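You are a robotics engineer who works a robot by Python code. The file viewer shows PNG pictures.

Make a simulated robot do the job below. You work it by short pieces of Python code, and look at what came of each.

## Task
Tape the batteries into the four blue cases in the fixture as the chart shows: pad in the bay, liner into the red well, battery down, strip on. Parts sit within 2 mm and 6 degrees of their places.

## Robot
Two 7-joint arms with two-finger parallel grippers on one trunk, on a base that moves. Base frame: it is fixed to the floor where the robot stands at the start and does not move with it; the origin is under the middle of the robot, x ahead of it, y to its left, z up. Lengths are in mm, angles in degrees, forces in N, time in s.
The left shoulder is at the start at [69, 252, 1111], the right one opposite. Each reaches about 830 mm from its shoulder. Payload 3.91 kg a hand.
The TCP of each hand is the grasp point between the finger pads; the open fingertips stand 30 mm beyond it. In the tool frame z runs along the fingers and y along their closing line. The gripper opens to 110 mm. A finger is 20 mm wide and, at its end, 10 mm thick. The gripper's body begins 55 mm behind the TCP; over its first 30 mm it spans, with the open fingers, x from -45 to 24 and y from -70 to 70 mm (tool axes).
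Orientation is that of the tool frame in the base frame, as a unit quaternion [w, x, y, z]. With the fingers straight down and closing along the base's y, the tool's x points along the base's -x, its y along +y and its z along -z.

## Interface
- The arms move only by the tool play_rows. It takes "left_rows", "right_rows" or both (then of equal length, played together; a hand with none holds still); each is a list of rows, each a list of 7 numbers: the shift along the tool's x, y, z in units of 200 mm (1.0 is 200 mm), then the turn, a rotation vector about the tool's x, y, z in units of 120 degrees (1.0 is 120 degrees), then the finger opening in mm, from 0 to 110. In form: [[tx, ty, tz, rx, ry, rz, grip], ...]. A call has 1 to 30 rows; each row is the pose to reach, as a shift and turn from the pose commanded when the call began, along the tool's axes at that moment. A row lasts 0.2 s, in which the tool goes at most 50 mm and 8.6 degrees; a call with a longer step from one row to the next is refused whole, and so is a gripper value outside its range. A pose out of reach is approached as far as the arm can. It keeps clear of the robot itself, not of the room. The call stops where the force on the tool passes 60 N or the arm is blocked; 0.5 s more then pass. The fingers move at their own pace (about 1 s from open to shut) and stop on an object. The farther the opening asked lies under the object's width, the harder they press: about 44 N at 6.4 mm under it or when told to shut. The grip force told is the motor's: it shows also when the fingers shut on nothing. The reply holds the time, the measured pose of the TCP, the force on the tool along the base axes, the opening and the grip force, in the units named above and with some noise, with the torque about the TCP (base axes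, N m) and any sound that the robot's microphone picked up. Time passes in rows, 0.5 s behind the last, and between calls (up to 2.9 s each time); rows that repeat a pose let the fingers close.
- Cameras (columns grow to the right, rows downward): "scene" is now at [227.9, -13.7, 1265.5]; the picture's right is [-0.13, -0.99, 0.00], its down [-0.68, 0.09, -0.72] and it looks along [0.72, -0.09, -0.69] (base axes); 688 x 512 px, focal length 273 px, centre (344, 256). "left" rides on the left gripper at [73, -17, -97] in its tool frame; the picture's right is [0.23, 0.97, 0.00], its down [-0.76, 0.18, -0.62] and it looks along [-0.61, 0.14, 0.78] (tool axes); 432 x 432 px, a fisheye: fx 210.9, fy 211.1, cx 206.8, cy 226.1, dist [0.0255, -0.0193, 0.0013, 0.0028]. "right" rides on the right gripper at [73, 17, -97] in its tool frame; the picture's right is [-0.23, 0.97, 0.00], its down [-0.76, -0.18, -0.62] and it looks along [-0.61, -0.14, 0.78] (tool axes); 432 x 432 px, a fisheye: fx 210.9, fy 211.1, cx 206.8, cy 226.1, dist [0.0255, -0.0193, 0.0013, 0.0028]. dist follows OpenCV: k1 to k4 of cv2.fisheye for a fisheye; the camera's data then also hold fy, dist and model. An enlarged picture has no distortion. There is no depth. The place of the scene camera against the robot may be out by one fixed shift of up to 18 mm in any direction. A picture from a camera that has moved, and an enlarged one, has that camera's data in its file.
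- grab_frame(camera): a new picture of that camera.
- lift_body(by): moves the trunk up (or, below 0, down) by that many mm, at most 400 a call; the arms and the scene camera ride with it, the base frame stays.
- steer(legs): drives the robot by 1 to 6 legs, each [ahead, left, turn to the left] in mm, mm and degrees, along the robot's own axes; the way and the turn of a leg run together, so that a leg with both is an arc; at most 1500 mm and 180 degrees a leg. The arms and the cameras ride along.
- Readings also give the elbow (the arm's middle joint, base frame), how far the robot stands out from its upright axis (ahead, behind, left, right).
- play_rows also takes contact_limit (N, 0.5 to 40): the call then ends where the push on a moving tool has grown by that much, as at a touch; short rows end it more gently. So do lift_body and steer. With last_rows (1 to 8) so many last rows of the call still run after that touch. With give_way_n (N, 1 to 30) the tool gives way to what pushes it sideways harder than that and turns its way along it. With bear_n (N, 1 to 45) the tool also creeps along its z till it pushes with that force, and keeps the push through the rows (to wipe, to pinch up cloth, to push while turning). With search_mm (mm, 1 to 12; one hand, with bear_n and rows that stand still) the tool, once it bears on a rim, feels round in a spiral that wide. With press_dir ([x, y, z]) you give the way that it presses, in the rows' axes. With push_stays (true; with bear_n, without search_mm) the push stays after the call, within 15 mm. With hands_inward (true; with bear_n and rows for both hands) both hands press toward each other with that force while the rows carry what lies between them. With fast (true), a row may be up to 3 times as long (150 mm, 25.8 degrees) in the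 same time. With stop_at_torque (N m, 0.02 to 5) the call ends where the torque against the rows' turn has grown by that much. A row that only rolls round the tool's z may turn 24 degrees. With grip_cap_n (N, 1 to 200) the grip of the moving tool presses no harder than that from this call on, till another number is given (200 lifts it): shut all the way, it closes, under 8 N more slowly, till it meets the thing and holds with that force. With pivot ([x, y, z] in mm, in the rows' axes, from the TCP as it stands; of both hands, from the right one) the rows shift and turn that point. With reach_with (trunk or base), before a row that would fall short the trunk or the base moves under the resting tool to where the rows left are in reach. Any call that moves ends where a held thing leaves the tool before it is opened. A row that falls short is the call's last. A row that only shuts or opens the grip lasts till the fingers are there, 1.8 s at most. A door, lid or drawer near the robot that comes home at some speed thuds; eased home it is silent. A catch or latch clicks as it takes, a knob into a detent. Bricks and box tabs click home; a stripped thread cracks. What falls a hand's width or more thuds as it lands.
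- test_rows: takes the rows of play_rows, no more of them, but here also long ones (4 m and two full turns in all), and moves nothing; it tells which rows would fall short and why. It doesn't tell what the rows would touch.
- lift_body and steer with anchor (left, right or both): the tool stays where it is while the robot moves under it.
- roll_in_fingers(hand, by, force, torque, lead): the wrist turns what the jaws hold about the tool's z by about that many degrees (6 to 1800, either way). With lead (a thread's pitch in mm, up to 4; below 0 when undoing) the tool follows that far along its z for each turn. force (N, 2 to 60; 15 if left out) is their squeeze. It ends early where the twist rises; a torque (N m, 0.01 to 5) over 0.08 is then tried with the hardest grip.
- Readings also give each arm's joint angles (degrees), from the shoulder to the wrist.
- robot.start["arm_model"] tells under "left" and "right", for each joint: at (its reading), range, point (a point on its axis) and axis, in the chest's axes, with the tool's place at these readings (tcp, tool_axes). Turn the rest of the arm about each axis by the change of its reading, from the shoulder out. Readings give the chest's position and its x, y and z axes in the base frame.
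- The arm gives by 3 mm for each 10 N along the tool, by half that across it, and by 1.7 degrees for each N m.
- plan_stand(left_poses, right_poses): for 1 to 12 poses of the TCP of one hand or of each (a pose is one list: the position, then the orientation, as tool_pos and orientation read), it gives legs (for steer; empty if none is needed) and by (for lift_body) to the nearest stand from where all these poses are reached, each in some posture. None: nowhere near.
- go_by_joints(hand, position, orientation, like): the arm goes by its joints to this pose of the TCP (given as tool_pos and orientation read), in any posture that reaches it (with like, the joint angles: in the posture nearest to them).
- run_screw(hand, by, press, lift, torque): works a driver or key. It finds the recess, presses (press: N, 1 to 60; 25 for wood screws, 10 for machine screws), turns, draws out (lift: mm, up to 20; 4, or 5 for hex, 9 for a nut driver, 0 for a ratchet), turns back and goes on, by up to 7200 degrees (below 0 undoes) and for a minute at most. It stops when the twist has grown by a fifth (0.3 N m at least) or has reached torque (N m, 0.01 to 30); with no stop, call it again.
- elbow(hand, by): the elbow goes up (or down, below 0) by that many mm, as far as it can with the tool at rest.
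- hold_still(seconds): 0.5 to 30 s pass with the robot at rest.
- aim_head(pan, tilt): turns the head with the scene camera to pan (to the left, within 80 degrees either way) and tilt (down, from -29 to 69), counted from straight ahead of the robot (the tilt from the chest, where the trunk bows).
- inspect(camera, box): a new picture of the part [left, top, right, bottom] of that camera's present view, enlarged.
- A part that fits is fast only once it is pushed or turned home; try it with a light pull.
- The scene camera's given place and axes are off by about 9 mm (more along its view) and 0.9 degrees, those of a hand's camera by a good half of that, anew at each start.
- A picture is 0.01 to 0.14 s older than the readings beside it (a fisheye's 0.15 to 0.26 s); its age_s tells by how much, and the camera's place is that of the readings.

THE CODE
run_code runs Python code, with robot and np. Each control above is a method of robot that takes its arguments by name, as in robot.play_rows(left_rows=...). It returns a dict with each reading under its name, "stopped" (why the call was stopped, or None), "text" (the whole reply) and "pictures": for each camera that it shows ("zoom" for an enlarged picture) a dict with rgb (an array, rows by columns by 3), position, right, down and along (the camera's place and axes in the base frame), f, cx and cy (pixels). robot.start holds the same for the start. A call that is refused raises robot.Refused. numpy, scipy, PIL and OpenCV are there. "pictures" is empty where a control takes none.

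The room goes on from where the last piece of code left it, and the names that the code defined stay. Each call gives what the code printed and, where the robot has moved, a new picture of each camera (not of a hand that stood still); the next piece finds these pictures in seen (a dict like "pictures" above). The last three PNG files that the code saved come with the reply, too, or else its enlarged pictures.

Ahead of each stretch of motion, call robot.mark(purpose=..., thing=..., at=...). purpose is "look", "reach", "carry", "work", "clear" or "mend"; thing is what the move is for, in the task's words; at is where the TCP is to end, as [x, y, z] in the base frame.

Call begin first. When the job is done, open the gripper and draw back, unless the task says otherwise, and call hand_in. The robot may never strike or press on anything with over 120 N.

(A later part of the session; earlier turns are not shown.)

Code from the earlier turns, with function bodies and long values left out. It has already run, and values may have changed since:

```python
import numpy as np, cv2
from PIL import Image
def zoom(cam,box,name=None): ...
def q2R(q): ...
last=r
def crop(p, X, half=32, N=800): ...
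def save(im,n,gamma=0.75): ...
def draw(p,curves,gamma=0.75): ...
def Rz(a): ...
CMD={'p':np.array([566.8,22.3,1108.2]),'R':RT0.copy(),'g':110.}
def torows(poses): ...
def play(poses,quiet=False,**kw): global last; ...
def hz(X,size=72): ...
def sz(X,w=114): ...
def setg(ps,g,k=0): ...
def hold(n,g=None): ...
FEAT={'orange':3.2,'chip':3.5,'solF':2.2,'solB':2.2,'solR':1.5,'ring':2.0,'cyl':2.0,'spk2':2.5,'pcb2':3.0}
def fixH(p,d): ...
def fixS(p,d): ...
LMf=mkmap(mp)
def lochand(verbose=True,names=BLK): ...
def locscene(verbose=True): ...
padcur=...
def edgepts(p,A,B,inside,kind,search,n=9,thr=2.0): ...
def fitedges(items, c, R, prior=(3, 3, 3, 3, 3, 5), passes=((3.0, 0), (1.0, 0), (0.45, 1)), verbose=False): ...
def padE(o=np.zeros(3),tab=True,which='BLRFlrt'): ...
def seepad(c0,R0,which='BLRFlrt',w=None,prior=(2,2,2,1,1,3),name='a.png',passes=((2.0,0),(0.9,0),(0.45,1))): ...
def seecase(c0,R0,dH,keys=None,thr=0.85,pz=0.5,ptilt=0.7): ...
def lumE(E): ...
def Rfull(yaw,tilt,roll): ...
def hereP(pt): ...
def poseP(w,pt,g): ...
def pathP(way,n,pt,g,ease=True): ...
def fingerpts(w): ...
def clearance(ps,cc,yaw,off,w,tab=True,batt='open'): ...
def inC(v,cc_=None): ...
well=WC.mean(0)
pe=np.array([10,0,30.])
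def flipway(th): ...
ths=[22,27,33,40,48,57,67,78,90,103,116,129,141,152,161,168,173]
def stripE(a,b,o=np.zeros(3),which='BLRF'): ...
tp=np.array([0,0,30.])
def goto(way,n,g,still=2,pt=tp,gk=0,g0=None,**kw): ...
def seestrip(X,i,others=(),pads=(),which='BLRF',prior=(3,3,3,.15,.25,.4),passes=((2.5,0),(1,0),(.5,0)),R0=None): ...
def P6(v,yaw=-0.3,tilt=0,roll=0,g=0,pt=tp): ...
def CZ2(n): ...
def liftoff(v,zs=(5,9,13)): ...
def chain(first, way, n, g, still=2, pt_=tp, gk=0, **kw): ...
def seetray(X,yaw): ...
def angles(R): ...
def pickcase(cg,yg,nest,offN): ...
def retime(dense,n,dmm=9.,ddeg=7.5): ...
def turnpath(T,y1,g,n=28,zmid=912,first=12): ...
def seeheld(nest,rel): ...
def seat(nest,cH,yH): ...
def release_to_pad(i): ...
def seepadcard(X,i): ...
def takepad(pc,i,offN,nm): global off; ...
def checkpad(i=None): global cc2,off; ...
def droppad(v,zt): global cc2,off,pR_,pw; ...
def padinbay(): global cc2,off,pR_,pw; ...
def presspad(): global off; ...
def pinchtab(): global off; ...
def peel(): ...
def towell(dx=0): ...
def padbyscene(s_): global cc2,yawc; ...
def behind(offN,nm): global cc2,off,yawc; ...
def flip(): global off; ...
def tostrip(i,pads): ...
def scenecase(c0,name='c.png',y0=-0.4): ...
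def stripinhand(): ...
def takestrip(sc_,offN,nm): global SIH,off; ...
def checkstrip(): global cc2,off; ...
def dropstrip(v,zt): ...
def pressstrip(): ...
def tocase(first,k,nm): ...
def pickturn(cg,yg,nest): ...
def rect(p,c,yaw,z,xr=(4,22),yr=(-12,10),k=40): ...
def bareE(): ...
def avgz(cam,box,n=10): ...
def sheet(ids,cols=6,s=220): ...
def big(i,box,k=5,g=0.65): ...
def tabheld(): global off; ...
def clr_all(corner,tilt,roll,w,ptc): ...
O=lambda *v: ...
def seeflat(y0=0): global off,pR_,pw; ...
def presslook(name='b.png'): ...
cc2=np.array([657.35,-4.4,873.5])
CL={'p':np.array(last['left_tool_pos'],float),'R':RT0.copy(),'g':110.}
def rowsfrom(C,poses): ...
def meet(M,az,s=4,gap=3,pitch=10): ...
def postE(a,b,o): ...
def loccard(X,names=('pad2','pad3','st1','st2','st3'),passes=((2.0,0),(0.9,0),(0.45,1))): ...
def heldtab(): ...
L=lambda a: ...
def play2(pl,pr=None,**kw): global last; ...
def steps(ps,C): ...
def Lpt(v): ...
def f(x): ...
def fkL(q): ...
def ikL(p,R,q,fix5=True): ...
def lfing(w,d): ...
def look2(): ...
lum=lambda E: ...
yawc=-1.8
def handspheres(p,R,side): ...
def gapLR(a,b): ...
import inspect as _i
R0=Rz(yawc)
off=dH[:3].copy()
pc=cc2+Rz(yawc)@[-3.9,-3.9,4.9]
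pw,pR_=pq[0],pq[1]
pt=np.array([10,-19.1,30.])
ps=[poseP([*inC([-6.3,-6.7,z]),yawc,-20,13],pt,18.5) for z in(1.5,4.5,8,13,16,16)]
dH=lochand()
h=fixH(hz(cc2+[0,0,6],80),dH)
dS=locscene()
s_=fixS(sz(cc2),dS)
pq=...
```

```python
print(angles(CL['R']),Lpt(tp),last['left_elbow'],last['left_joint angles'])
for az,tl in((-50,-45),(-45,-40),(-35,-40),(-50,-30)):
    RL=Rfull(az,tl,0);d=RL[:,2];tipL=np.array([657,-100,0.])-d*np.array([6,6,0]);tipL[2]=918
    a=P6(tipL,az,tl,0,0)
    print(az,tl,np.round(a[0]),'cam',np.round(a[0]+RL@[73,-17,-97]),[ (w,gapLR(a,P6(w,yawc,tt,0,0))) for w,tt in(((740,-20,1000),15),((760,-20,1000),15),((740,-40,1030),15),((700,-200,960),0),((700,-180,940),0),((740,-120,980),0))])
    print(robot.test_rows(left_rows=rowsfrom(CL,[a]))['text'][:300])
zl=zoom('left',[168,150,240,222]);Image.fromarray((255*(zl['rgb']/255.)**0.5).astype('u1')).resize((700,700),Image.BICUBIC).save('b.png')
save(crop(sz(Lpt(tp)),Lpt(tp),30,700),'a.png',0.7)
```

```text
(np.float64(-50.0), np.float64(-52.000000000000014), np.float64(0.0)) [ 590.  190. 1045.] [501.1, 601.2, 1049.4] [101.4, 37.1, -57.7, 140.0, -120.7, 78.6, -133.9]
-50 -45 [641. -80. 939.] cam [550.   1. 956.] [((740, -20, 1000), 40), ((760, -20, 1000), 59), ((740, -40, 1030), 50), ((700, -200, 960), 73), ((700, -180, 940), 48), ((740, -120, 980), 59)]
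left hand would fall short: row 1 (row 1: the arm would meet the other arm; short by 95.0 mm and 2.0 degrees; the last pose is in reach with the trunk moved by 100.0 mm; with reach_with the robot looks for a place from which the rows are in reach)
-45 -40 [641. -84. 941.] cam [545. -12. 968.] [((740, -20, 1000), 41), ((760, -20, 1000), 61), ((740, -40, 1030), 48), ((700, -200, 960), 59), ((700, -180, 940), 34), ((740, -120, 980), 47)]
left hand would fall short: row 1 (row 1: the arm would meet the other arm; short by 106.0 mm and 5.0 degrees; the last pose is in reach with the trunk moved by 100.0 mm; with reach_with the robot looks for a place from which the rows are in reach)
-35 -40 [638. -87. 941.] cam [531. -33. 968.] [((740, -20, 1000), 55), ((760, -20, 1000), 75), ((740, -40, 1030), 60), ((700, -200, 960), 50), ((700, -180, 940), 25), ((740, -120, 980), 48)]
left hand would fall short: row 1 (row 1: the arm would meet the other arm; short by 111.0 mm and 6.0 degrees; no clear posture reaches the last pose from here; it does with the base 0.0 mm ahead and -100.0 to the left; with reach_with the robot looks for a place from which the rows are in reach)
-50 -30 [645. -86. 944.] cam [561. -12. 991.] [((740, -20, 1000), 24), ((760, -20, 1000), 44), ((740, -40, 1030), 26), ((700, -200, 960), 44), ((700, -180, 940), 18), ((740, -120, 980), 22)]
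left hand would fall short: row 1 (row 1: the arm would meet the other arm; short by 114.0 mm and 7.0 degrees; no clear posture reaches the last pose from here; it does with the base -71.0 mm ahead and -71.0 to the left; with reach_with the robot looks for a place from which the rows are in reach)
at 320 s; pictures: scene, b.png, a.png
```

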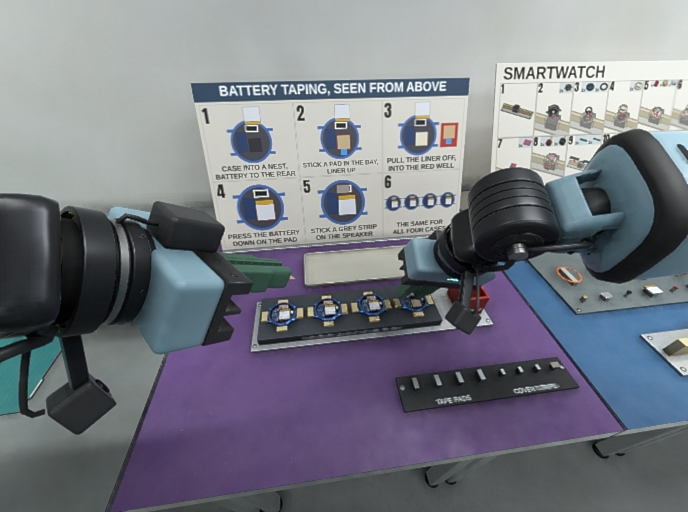

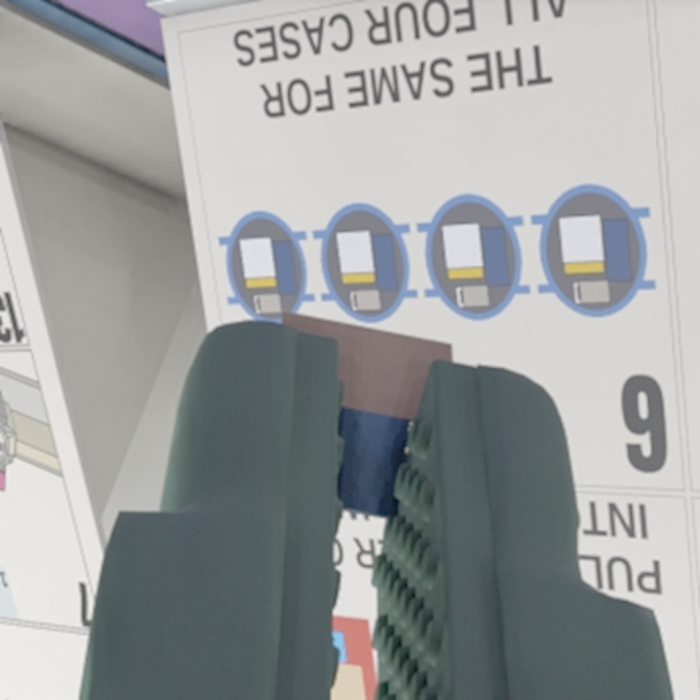

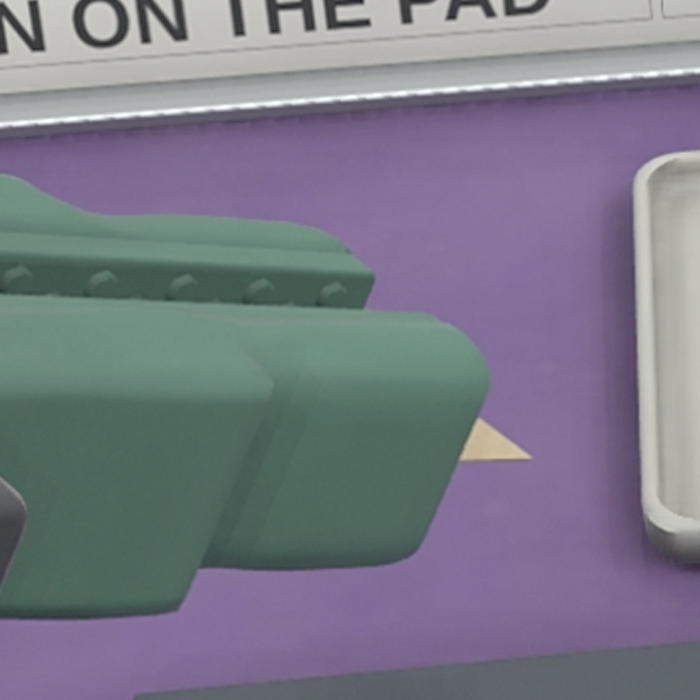

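```python
k=zl['rgb'].shape[0]/700
def rayz(p,u,v):
    d=np.array(p['along'])+np.array(p['right'])*(u-p['cx'])/p['f']+np.array(p['down'])*(v-p['cy'])/p['f'];return d/np.linalg.norm(d)
Rl=q2R(last['left_orientation']);pl_=np.array(last['left_tool_pos']);o=Rl.T@(np.array(zl['position'])-pl_)
d1,d2=[Rl.T@rayz(zl,u*k,v*k) for u,v in((284,314),(452,346))]
# both corners at the same tool x,z ; 14.66 apart in y
A=np.array([d1[1]/d1[2]-d2[1]/d2[2]]);dz=14.66/abs(A[0]);print('far corners',o+d1/d1[2]*dz,o+d2/d2[2]*dz)
sc=crop(sz(Lpt(tp)),Lpt(tp),30,700);ds=rayz(sc,533,458);os_=np.array(sc['position'])
for d in(d1,d2):
    D=Rl@d;O=np.array(zl['position']);t=np.linalg.lstsq(np.c_[D,-ds],os_-O,rcond=None)[0];print(Rl.T@(O+D*t[0]-pl_),np.linalg.norm(O+D*t[0]-os_-ds*t[1]))
d3=Rl.T@rayz(zl,375*k,413*k);print([np.round(o+d3/d3[2]*(z-o[2]),1) for z in(28,30,32,34)])
```

```text
far corners [-2.58 -6.71 54.38] [-2.23  7.95 54.38]
[ 1.79 -7.25 45.51] 3.6140544364458753
[ 0.27  7.15 49.28] 14.208556533950315
[array([ 4.2, -0.3, 28. ]), array([ 3.1, -0.1, 30. ]), array([ 2.1,  0.2, 32. ]), array([ 1. ,  0.4, 34. ])]
at 320 s; pictures: 1764_zoom.png
```

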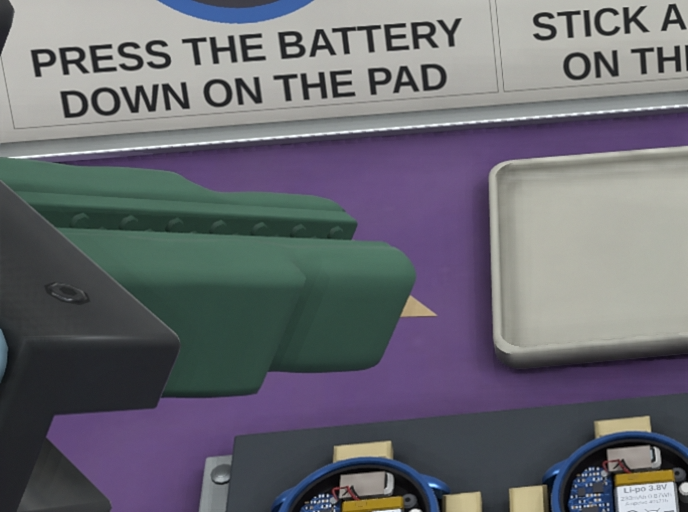

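```python
azW,tlW=-48,-42
RLw=Rfull(azW,tlW,0);tipW=np.array([657.5,-100.3,0])-RLw@[1,0,9.5];tipW[2]=914;print(tipW)
h0=hereP(tp);print(h0)
wayR=[h0,[h0[0]+3,h0[1]-12,h0[2]+28,yawc,-17,10],[680,-100,955,-1,-7,3],[700,-205,962,-0.6,0,0]]
n=13
psR=pathP(wayR,n,tp,0);psR=setg(psR[:2],18.5)+psR[2:]
l0=[*Lpt(tp),*angles(CL['R'])]
hov=tipW+[-3,3,14]
psL=pathP([l0,[622,40,1005,-49,-47,0],[645,-72,955,azW,-43,0],[*hov,azW,tlW,0]],14,tp,0)
psL=[(CL['p'].copy(),CL['R'].copy(),0.)]*3+psL+[psL[-1]]*2
psR=psR+[psR[-1]]*(len(psL)-len(psR))
print(steps(psL,CL),steps(psR,CMD),[gapLR(a,b) for a,b in zip(psL,psR)])
print(robot.test_rows(left_rows=rowsfrom(CL,psL),right_rows=torows(psR))['text'][:400])
for a,b in zip(psL,psR):
    FR=fingerpts(18.5)@b[1].T+b[0];print(np.round(a[0]+a[1]@tp),np.round(a[0]+a[1]@[73,-17,-97]),np.round(b[0]+b[1]@tp),round(FR[:,2].min()),np.round(b[0]+b[1]@[73,17,-97]))
```

```text
[653.74 -96.13 914.  ]
[np.float64(662.1937668080542), np.float64(5.5604383563053394), np.float64(896.5650558537608), np.float64(-1.8000000000000025), np.float64(-20.0), np.float64(13.000000000000005)]
(np.float64(33.6), np.float64(1.1)) (np.float64(27.9), np.float64(3.3)) [120, 120, 124, 122, 123, 126, 128, 126, 123, 119, 114, 106, 94, 80, 73, 71, 70, 70, 70]
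every row is in reach
[ 590.  190. 1045.] [ 484.  290. 1066.] [663.   4. 903.] 896 [ 551.    4. 1000.]
[ 590.  190. 1045.] [ 484.  290. 1066.] [664.   1. 913.] 906 [ 554.    2. 1012.]
[ 590.  190. 1045.] [ 484.  290. 1066.] [665.  -5. 923.] 917 [ 558.   -3. 1024.]
[ 593.  178. 1043.] [ 486.  278. 1064.] [667. -17. 932.] 927 [ 563.  -12. 1037.]
[ 596.  160. 1039.] [ 490.  260. 1062.] [670. -37. 941.] 936 [ 571.  -30. 1050.]
[ 601.  138. 1034.] [ 495.  237. 1059.] [674. -64. 949.] 945 [ 580.  -54. 1062.]
[ 607.  112. 1027.] [ 500.  211. 1054.] [679. -91. 954.] 951 [ 589.  -79. 1071.]
[ 613.   85. 1019.] [ 506.  182. 1049.] [ 683. -116.  957.] 955 [ 598. -102. 1076.]
[ 619.   56. 1010.] [ 512.  153. 1042.] [ 687. -139.  959.] 958 [ 606. -124. 1081.]
[ 625.   26. 1000.] [ 518.  122. 1035.] [ 691. -161.  961.] 960 [ 613. -145. 1085.]
[631.  -5. 989.] [ 524.   90. 1026.] [ 695. -180.  962.] 961 [ 619. -163. 1087.]
[637. -33. 977.] [ 530.   61. 1017.] [ 698. -195.  962.] 962 [ 624. -177. 1088.]
[642. -57. 966.] [ 535.   36. 1007.] [ 700. -205.  962.] 962 [ 627. -187. 1089.]
[645. -73. 954.] [539.  20. 997.] [ 700. -205.  962.] 962 [ 627. -187. 1089.]
[648. -83. 943.] [542.   9. 988.] [ 700. -205.  962.] 962 [ 627. -187. 1089.]
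[650. -90. 934.] [544.   3. 979.] [ 700. -205.  962.] 962 [ 627. -187. 1089.]
[651. -93. 928.] [545.  -1. 974.] [ 700. -205.  962.] 962 [ 627. -187. 1089.]
[651. -93. 928.] [545.  -1. 974.] [ 700. -205.  962.] 962 [ 627. -187. 1089.]
[651. -93. 928.] [545.  -1. 974.] [ 700. -205.  962.] 962 [ 627. -187. 1089.]
at 320 s; pictures: scene
```

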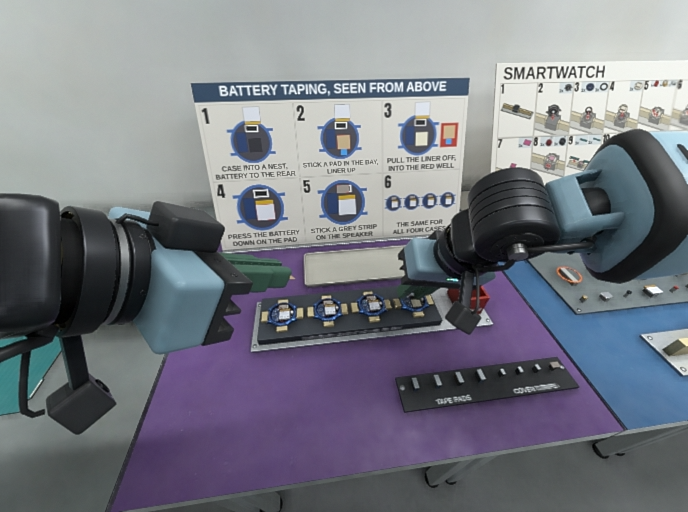

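```python
robot.mark(purpose='carry',thing='liner into the red well',at=list(map(float,psL[-1][0])))
r=play2(psL,psR);print(r['left_elbow'],r['right_elbow'])
wm=np.array([[630,-80,903.5],[685,-80,903.5],[685,-120,903.5],[630,-120,903.5],[630,-80,903.5]])
def linercur(d=np.zeros(3)): return np.array([Lpt(v)+d for v in([1,7.3,47],[1,-7.3,47],[2,-7.3,32.4],[2,7.3,32.4],[1,7.3,47])])
h=hz(well+[0,0,10],110)
Image.fromarray(draw(crop(h,well+[0,0,10],50,800),[(wm-off,(255,255,0)),(linercur(),(0,255,0))],0.6)).save('a.png')
zl=zoom('left',[150,130,260,240])
Image.fromarray(draw(zl,[(wm,(255,255,0)),(linercur(),(0,255,0))],0.6)).save('b.png')
```

```text
t 323.4 stop None []
left cmd [637.31 -78.21 950.29] read [638.1, -78.0, 950.3] dR [-0.22 -0.25  0.17] F [0.1, 1.4, 0.6] [0.26, -0.36, -0.15] w 5.8 gf 44.2 q [102.9, -12.5, -79.1, 83.1, -137.1, 71.6, -133.7]
right cmd [ 700. -205.  992.] read [700.5, -204.0, 992.1] dR [-0.   -0.11 -0.32] F [0.0, -0.2, -0.2] [-0.03, 0.06, -0.4] w 0.0 gf 33.7 q [139.2, 56.6, -108.2, 90.9, -78.7, 89.0, -146.7]
[537.8, 320.0, 1036.3] [426.0, -344.8, 1181.7]
at 323 s; pictures: scene, right, left, a.png, b.png
```

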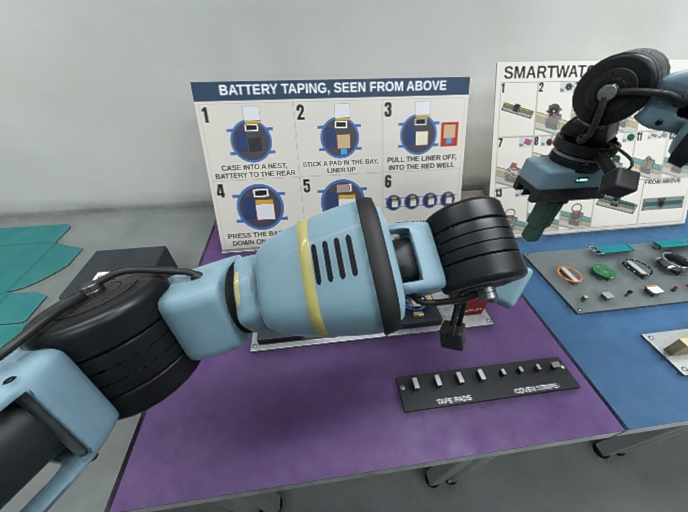

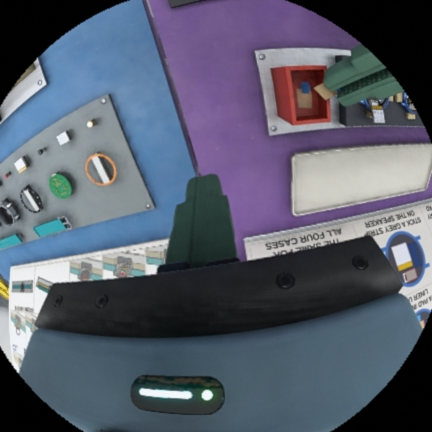

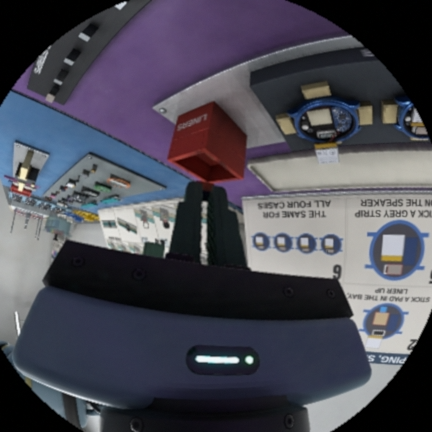

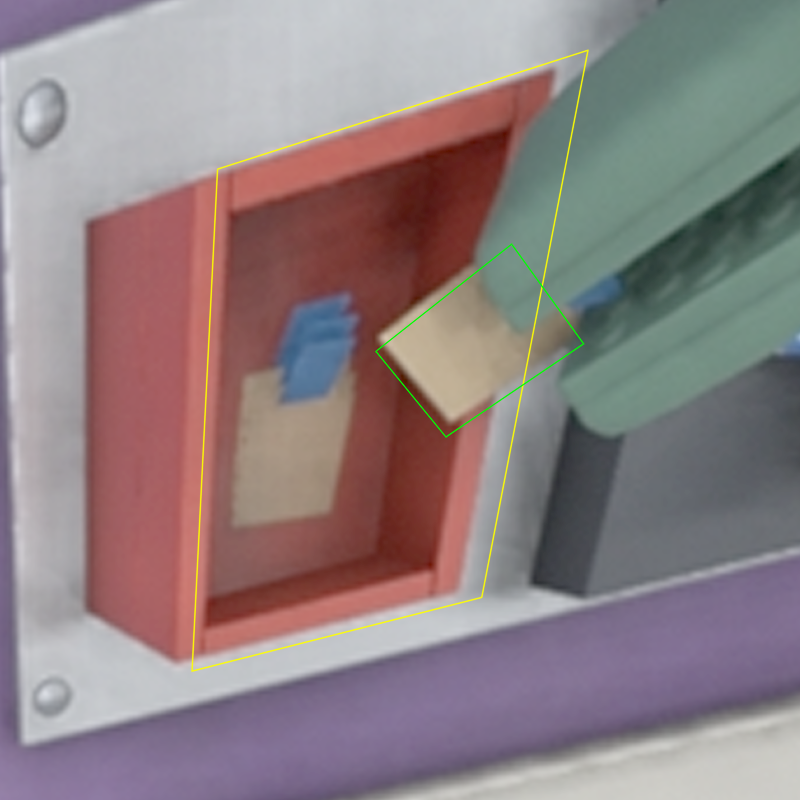

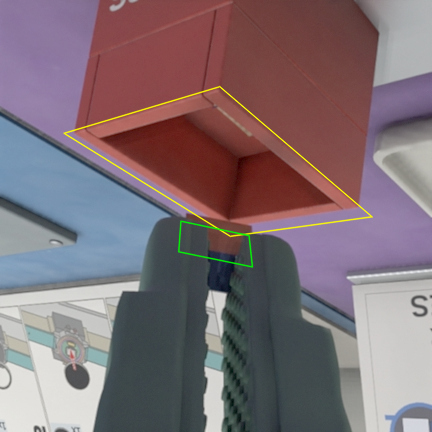

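```python
tW=tipW+[0,-2,-1.5]
p0=Lpt(tp)
psL=[P6(p0+(tW-p0)*a,azW,tlW,0,0) for a in(0.45,0.85,1,1)]+[P6(tW,azW,tlW,0,14)]*3
r=play2(psL)
h=hz(well+[0,0,10],110)
save(crop(h,well+[0,0,0],45,800),'a.png',0.6)
zl=zoom('left',[150,130,260,240]);save(zl,'b.png',0.6)
```

```text
t 325.1 stop None []
left cmd [640.31 -83.21 934.79] read [640.1, -83.7, 934.7] dR [-0.18 -0.27  0.07] F [0.1, 0.0, -0.2] [0.21, -0.18, 0.31] w 13.7 gf 0.0 q [101.9, -13.3, -80.3, 81.0, -138.0, 69.6, -133.9]
right cmd [ 700. -205.  992.] read [700.5, -204.0, 992.1] dR [-0.   -0.11 -0.32] F [-0.1, 0.1, 0.6] [0.33, -0.13, -0.22] w 0.0 gf 33.8 q [139.2, 56.6, -108.2, 90.9, -78.7, 89.0, -146.7]
at 325 s; pictures: scene, left, a.png, b.png
```

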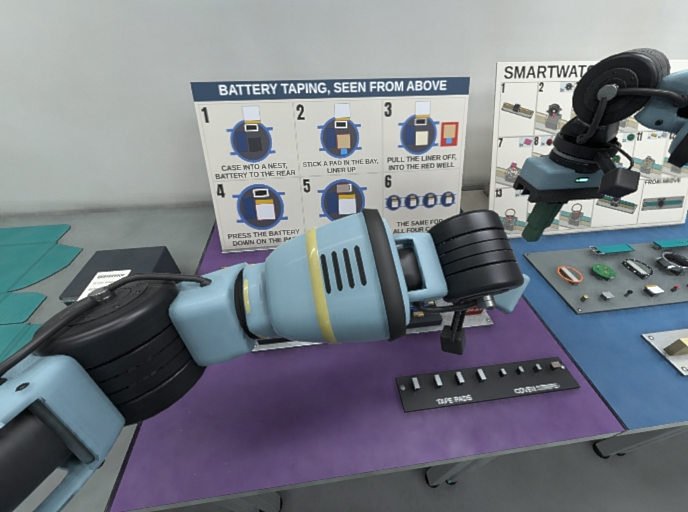

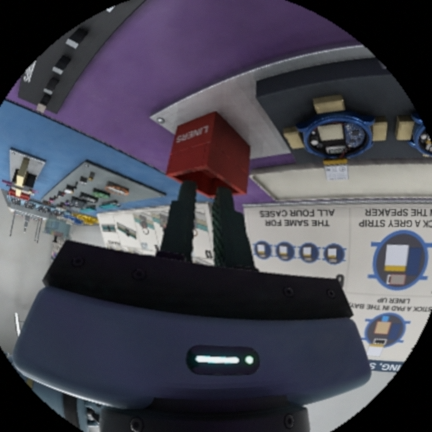

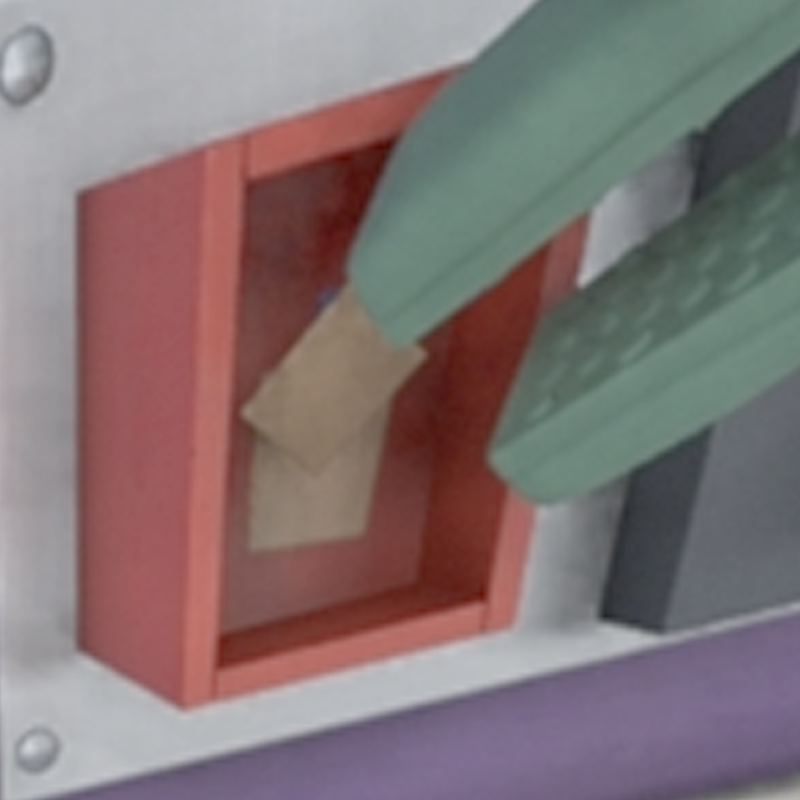

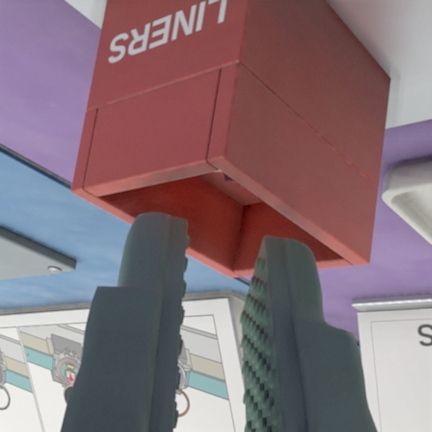

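```python
off=np.array([-1.6,1.3,0.4]);E=inC([39,-3.9,13])
l0=[*Lpt(tp),*angles(CL['R'])]
psL=pathP([l0,[645,-80,950,azW,-42,0],[615,60,1010,-46,-41,0],[580,290,1065,-35,-35,0]],17,tp,60)
psL=setg(psL[:3],14)+psL[3:]
h0=hereP(pe)
psR=pathP([h0,[696,-105,943,-1,6,0],[*inC([39,-3.9-24,38]),yawc,13,0],[*E,yawc,15,0]],14,pe,0)
psR=hold(3)+psR+[psR[-1]]*2;psL=psL+[psL[-1]]*(len(psR)-len(psL))
print(steps(psL,CL),steps(psR,CMD),[gapLR(a,b) for a,b in zip(psL,psR)])
print(robot.test_rows(left_rows=rowsfrom(CL,psL),right_rows=torows(psR))['text'][:400])
print(clearance(psR,cc2,yawc,off,0,tab=False))
for a,b in zip(psL,psR): print(np.round(a[0]+a[1]@tp),np.round(b[0]+b[1]@pe))
```

```text
(np.float64(37.6), np.float64(1.86)) (np.float64(21.3), np.float64(2.01)) [71, 70, 71, 71, 77, 89, 105, 118, 131, 146, 162, 177, 194, 213, 231, 246, 257, 257, 257]
every row is in reach
[None, None, None, None, None, None, None, None, None, None, None, None, None, None, None, None, None, None, None]
[652. -96. 920.] [ 690. -205.  962.]
[650. -92. 931.] [ 690. -205.  962.]
[647. -85. 944.] [ 690. -205.  962.]
[643. -74. 956.] [ 691. -196.  961.]
[638. -54. 969.] [ 692. -184.  960.]
[632. -27. 981.] [ 693. -168.  957.]
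[625.   7. 993.] [ 694. -150.  954.]
[ 618.   42. 1004.] [ 695. -131.  950.]
[ 612.   75. 1015.] [ 696. -111.  945.]
[ 606.  109. 1025.] [696. -91. 939.]
[ 601.  142. 1034.] [697. -71. 931.]
[ 596.  175. 1042.] [697. -53. 922.]
[ 591.  205. 1049.] [697. -39. 914.]
[ 587.  233. 1055.] [697. -28. 905.]
[ 584.  257. 1060.] [697. -20. 897.]
[ 582.  276. 1063.] [698. -14. 891.]
[ 580.  290. 1065.] [698. -11. 886.]
[ 580.  290. 1065.] [698. -11. 886.]
[ 580.  290. 1065.] [698. -11. 886.]
at 325 s; pictures: scene
```

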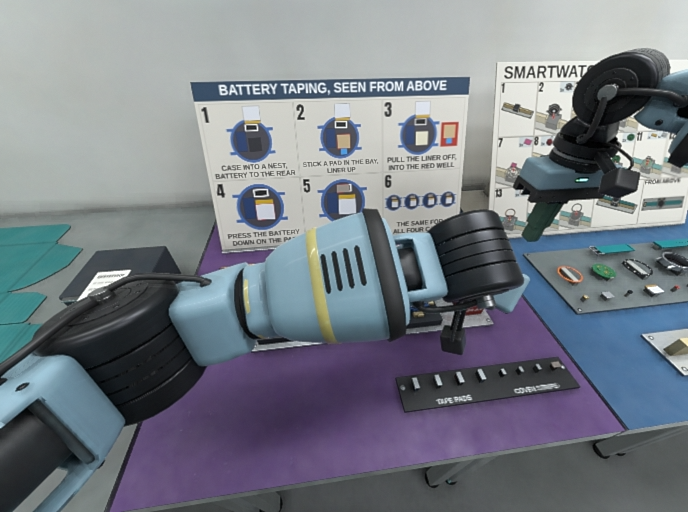

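```python
robot.mark(purpose='reach',thing='battery of the fourth case, from behind',at=list(map(float,psR[-1][0])))
r=play2(psL,psR);print(r['left_elbow'])
dH=lochand();off=dH[:3].copy()
cc,Rc,h=seecase(cc2,Rz(yawc),dH,keys=[k for k in FEAT if k!='orange'],thr=0.8,pz=0.2,ptilt=0.3)
if np.linalg.norm(cc-cc2)<1.2: cc2=np.array([cc[0],cc[1],873.5])
v=Rz(-yawc)@(CMD['p']+CMD['R']@pe+off-cc2);print('edge in case',v)
save(crop(h,cc2+[10,0,8],32,800),'a.png',0.7)
save(crop(sz(well),well,40,700),'b.png',0.6)
save(crop(sz(cc2),cc2+[10,0,10],36,800),'c.png',0.7)
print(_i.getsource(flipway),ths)
```

```text
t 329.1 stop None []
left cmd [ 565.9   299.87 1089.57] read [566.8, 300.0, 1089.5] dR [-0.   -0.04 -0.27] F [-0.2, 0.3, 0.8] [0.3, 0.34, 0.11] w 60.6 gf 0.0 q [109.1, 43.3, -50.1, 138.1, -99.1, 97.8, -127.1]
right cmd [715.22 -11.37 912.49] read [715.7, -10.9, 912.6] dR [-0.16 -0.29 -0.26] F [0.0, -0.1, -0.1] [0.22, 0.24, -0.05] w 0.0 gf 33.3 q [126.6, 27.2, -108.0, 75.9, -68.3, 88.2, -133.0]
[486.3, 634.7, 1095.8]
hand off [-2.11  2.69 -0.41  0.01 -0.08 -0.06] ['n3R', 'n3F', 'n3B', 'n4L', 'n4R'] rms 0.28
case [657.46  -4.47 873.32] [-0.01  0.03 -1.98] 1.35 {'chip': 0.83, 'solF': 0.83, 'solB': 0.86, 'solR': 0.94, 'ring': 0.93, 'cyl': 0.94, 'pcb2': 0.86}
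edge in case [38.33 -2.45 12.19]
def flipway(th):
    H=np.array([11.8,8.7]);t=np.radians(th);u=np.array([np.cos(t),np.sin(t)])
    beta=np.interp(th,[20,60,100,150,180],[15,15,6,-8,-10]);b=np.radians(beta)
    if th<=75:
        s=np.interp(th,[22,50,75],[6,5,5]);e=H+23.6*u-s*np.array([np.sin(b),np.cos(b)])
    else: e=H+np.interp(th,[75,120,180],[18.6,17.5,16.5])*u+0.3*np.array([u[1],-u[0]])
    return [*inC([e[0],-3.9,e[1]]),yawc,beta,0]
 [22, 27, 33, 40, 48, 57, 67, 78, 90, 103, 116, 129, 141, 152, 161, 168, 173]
at 329 s; pictures: scene, right, left, a.png, b.png, c.png
```

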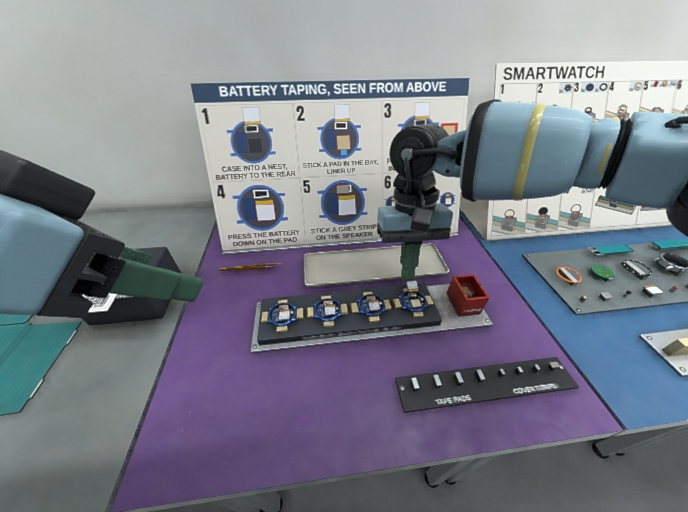

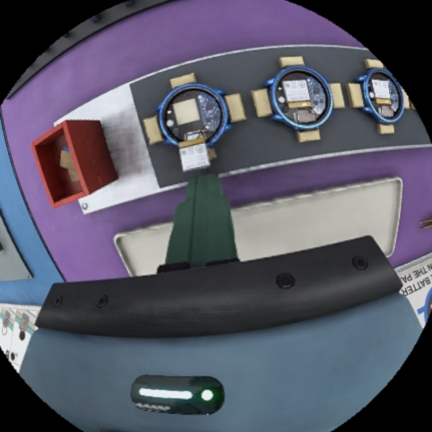

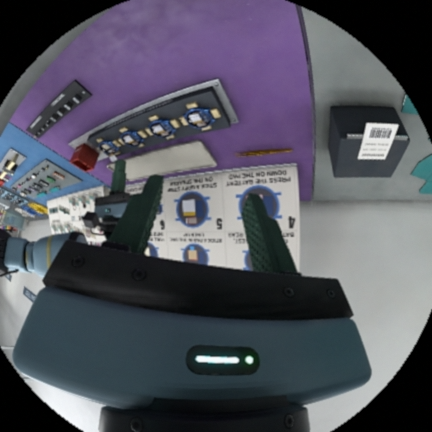

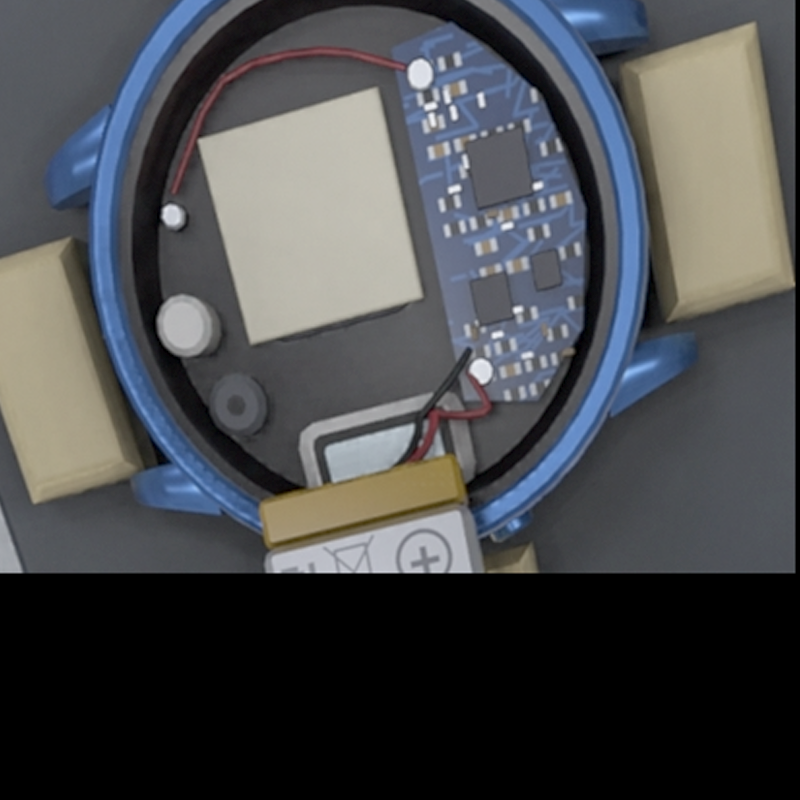

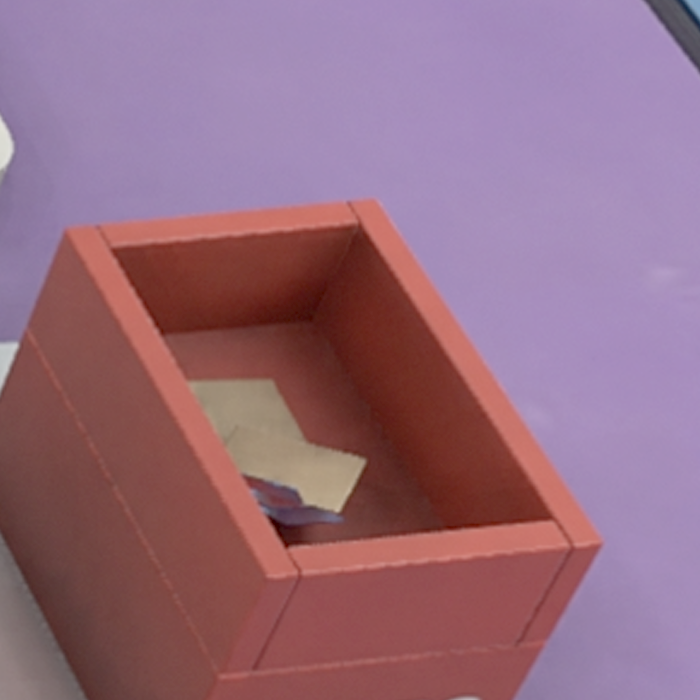

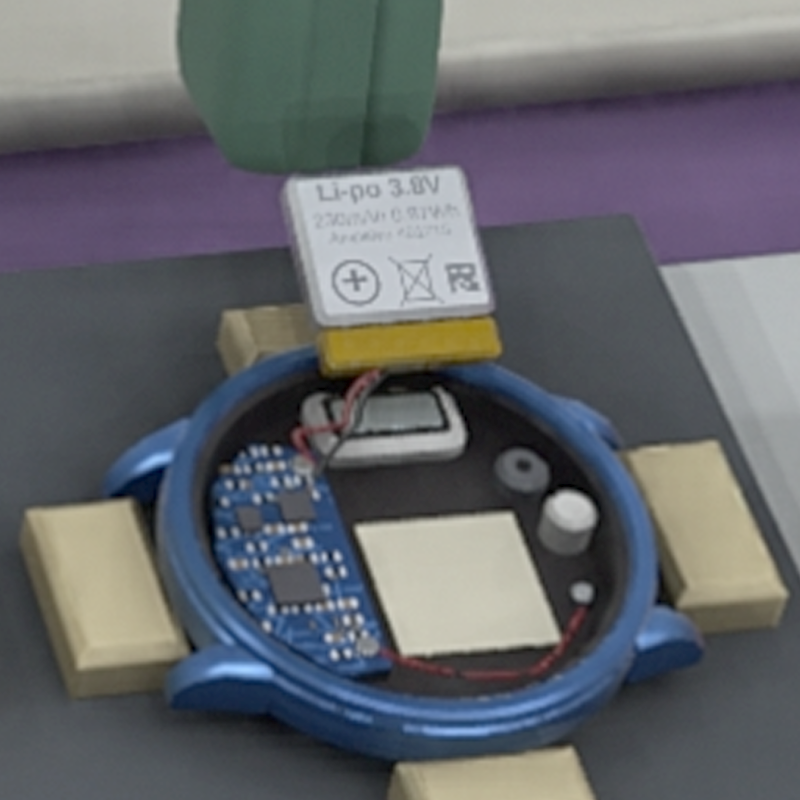

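```python
off=np.array([-1.9,2.2,-0.1])
flip()
save(crop(sz(cc2),cc2+[0,0,10],32,800),'c.png',0.7)
```

```text
t 333.1 stop None cmd [659.48 -10.58 915.86] read [659.6, -9.8, 916.6] dR [-0.08  0.01 -0.05] F [0.8, -0.8, -0.3] T [-0.01, 0.02, 0.0] w 0.0 gf 33.6 q [134.7, 39.9, -112.1, 112.2, -92.2, 71.9, -106.5] []
t 335.0 stop None cmd [658.95 -10.56 906.44] read [660.6, -9.4, 913.1] dR [-0.08 -0.14 -0.05] F [-1.1, -2.1, 11.9] T [-0.07, 0.08, 0.01] w 0.0 gf 33.1 q [134.2, 39.8, -112.2, 112.1, -92.7, 71.7, -106.4] [('left_mean force', [0.3, -0.01, 0.27]), ('right_mean force', [-1.34, -1.93, 12.85])]
hand off [-1.45  1.87  6.79  0.09  0.01 -0.  ] ['n3R', 'n3F', 'n4L', 'n4F'] rms 0.38
edge in case [-4.74 -4.21  8.49]
at 335 s; pictures: scene, right, a.png, c.png
```

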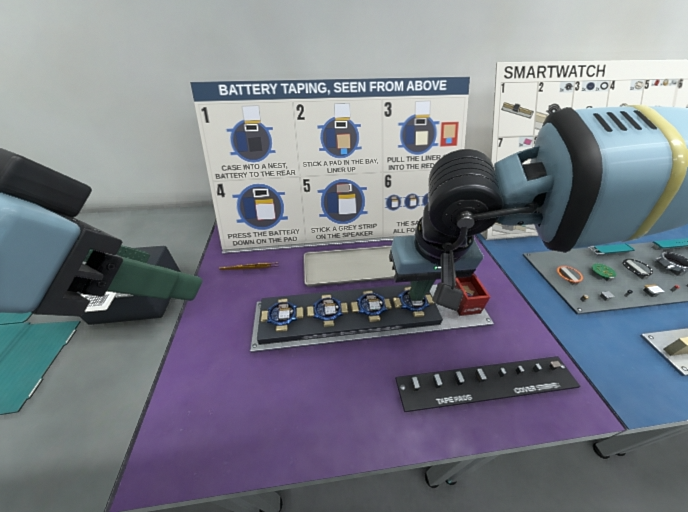

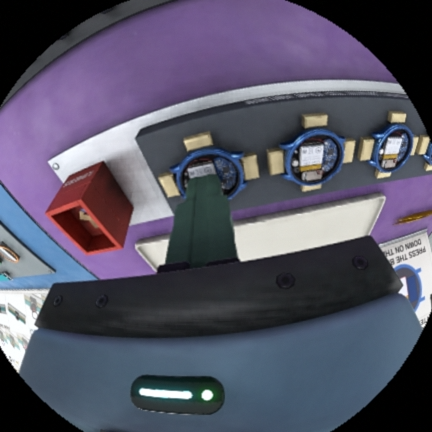

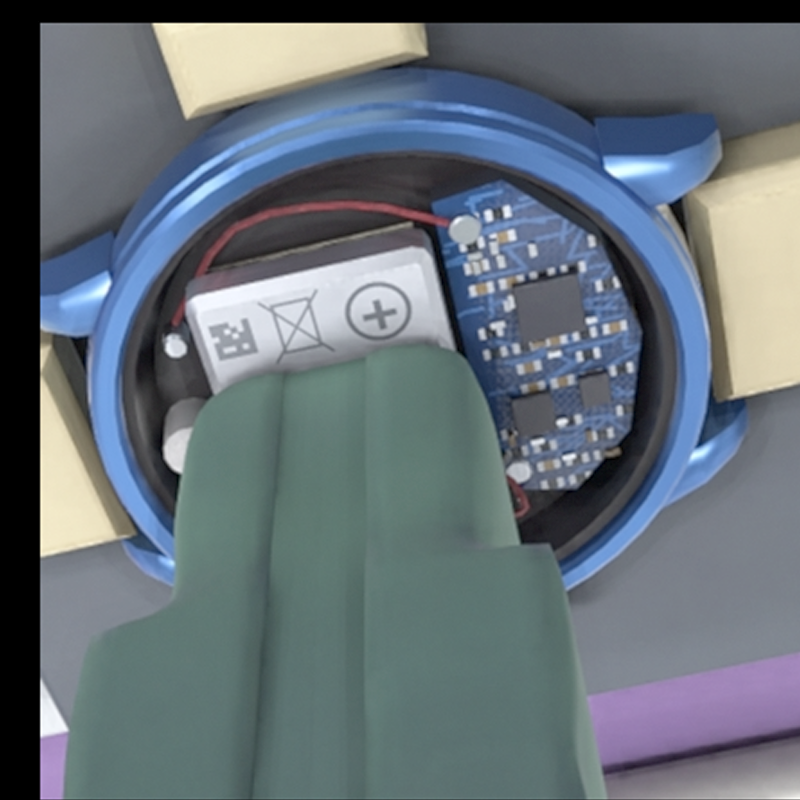

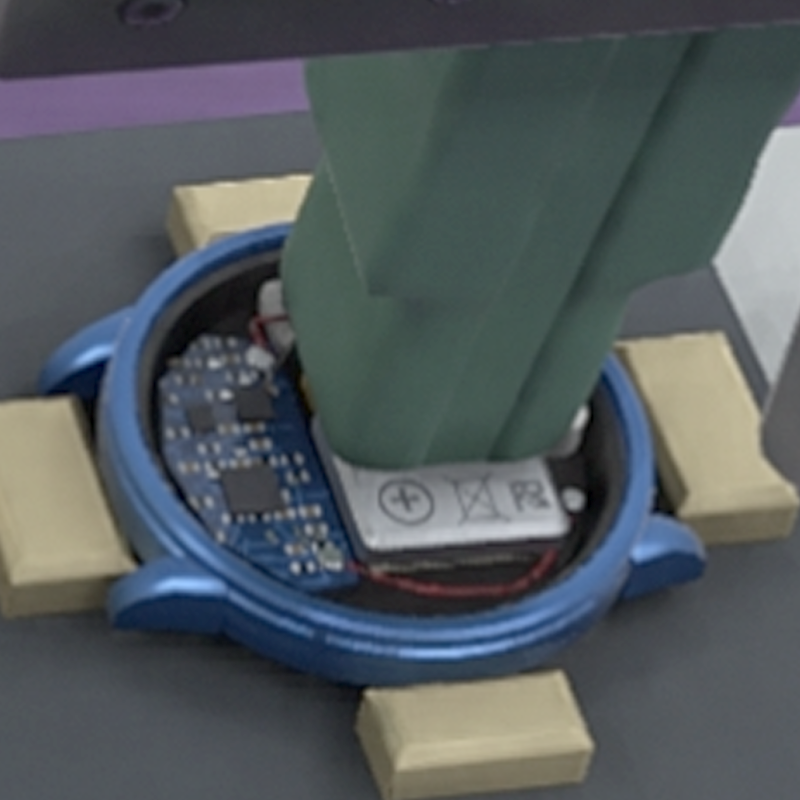

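```python
X=LMf['st4']-np.array([-0.7,1.2,1.1])
first=[poseP([*inC([-5.2,-3.9,z]),yawc,-9.5,0],pe,0) for z in(5,10.5)]
t0=inC([4.6,-3.9,12]);print(t0,X)
way=[[t0[0]-9,t0[1]-7,901,yawc,-8,0],[600,-66,912,-0.6,-4,0],[534,-168,889,-0.4,0,0],[X[0],X[1],X[2]+5,-0.3,0,0]]
p,R,g0=first[-1];ps=pathP([[*(p+R@tp),*angles(R)]]+way,12,tp,19)
F_=fingerpts(19)
for p,R,g in ps:
    Q=F_@R.T+p;d=np.sqrt(np.maximum(0,np.maximum(628-Q[:,0],Q[:,0]-687))**2+np.maximum(0,np.maximum(-122-Q[:,1],Q[:,1]+79))**2+np.maximum(0,Q[:,2]-903.5)**2)
    print(np.round(p+R@tp),round(d.min(),1))
robot.mark(purpose='reach',thing='grey strip',at=list(map(float,X+[0,0,29.2])))
r=chain(first,way,12,19,gk=2)
sc_,sR,h=seestrip(X,3,prior=(3,3,1.0,.15,.25,.4))
save(crop(sz(cc2),cc2+[0,0,8],30,800),'c.png',0.7)
```

```text
[663.84 -10.71 885.6 ] [ 528.29 -177.7   866.71]
[662. -12. 892.] 46.8
[656. -17. 900.] 42.7
[646. -25. 905.] 34.7
[629. -39. 909.] 21.3
[608. -58. 912.] 13.9
[589. -80. 911.] 30.4
[ 569. -109.  907.] 48.6
[ 552. -137.  901.] 65.8
[ 540. -158.  894.] 80.1
[ 533. -170.  887.] 89.6
[ 530. -175.  878.] 94.5
[ 528. -178.  872.] 96.7
t 338.3 stop None cmd [ 528.29 -177.7   901.71] read [529.3, -176.7, 901.1] dR [-0.12 -0.23 -0.04] F [0.4, 0.2, -0.2] T [-0.01, 0.02, -0.02] w 18.8 gf 0.0 q [137.6, 78.0, -116.1, 132.3, -92.4, 81.9, -126.1] [('left_mean force', [0.14, -0.63, -0.05]), ('right_mean force', [0.59, -0.27, -0.03])]
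strip [ 529.57 -178.75  866.56] [ 0.01 -0.15 -0.27] (36, 0.032) strip - tips [ 1.28 -1.05 -5.16]
at 338 s; pictures: scene, right, a.png, c.png
```

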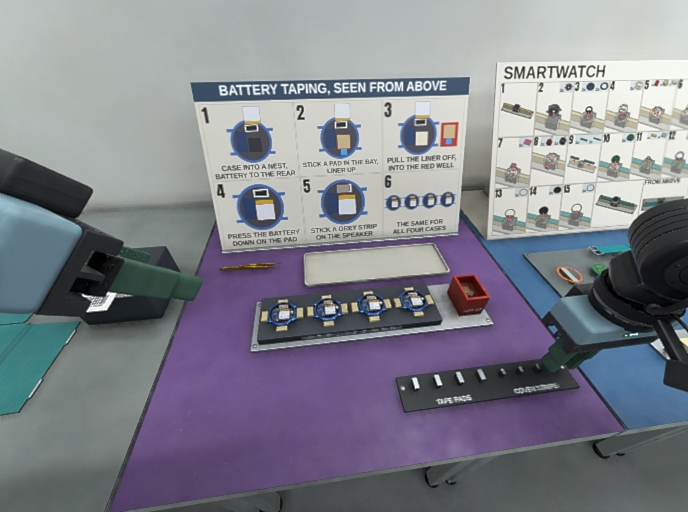

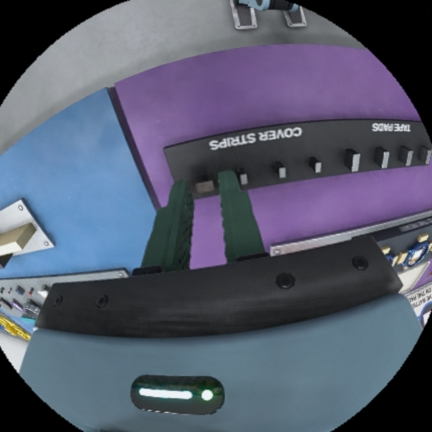

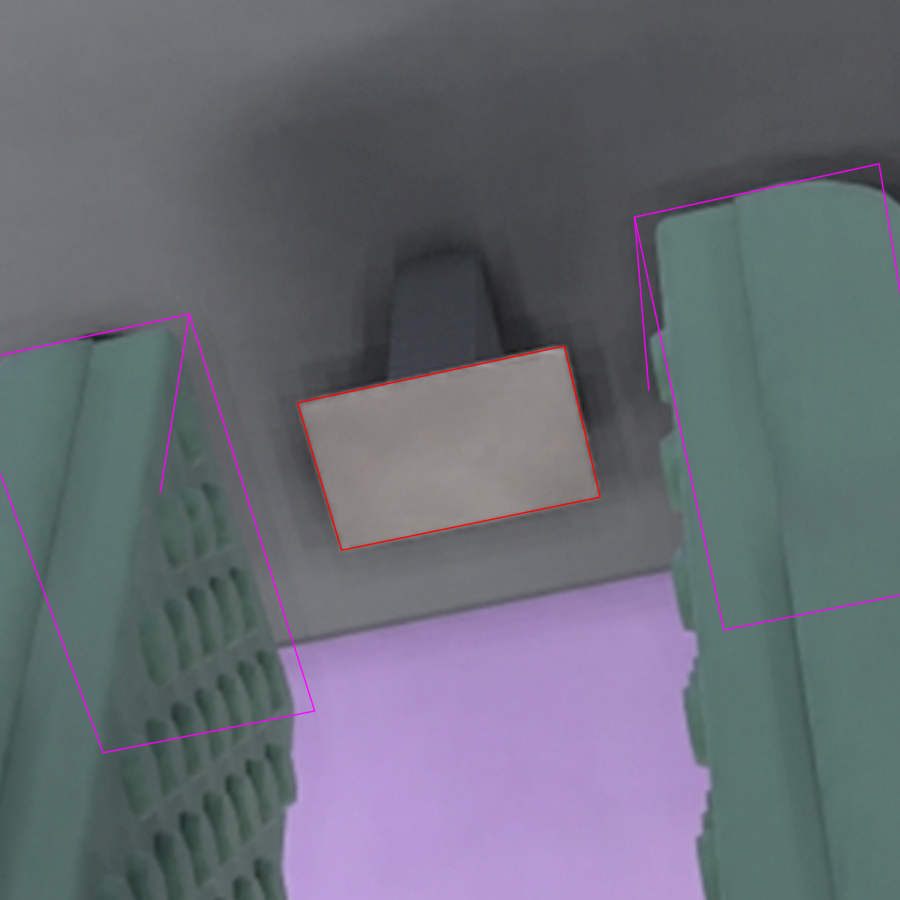

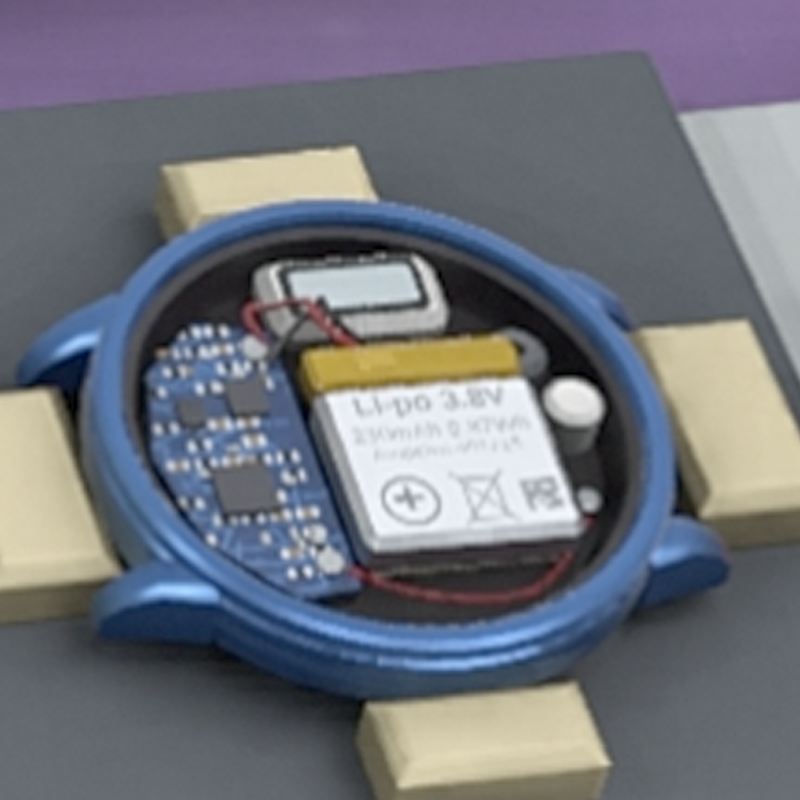

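```python
R0=Rz(-0.3);it=[(hz(sc_,72),stripE(3.8,6.03))]
for k in('st3','st2','st1','pad4','pad3'):
    o=Rz(0.4)@(LMf[k]-LMf['st4'])+[0,0,-0.3]
    a,b=(7.0,3.0) if k.startswith('pad') else (3.6,2.0)
    it.append((hz(sc_+R0@o,72),postE(a,b,o)))
for sub in(it[:2],it[:3],it[:4],it):
    c_,R_,e_,info=fitedges(sub,sc_,R0,prior=(3,3,3,.15,.25,.4),passes=((2.0,0),(0.9,0),(0.45,1)));print(c_,e_,info)
ims=[draw(crop(p,c_+R_@np.mean([e[0] for e in E]+[e[1] for e in E],0),12,240),[(np.array([e[0],e[1]])@R_.T+c_,(255,0,0)) for e in E],0.7) for p,E in it]
Image.fromarray(np.hstack(ims)).save('b.png')
cc2,yawc=scenecase(cc2,y0=-1.8)
```

```text
[ 529.2  -178.68  867.15] [ 0.03  0.02 -0.44] (72, 0.031)
[ 529.17 -178.67  867.2 ] [ 0.04  0.14 -0.42] (108, 0.031)
[ 529.17 -178.67  867.21] [ 0.05  0.28 -0.42] (144, 0.03)
[ 529.19 -178.66  867.27] [-0.05  0.57 -0.39] (216, 0.034)
scene off [-1.82  0.48  4.73 -0.08 -0.02  0.  ] 11 rms 0.51
case by scene [657.2   -4.31 873.5 ] [-0.05 -0.09 -1.88] 0.69 7
at 338 s; pictures: b.png, c.png
```

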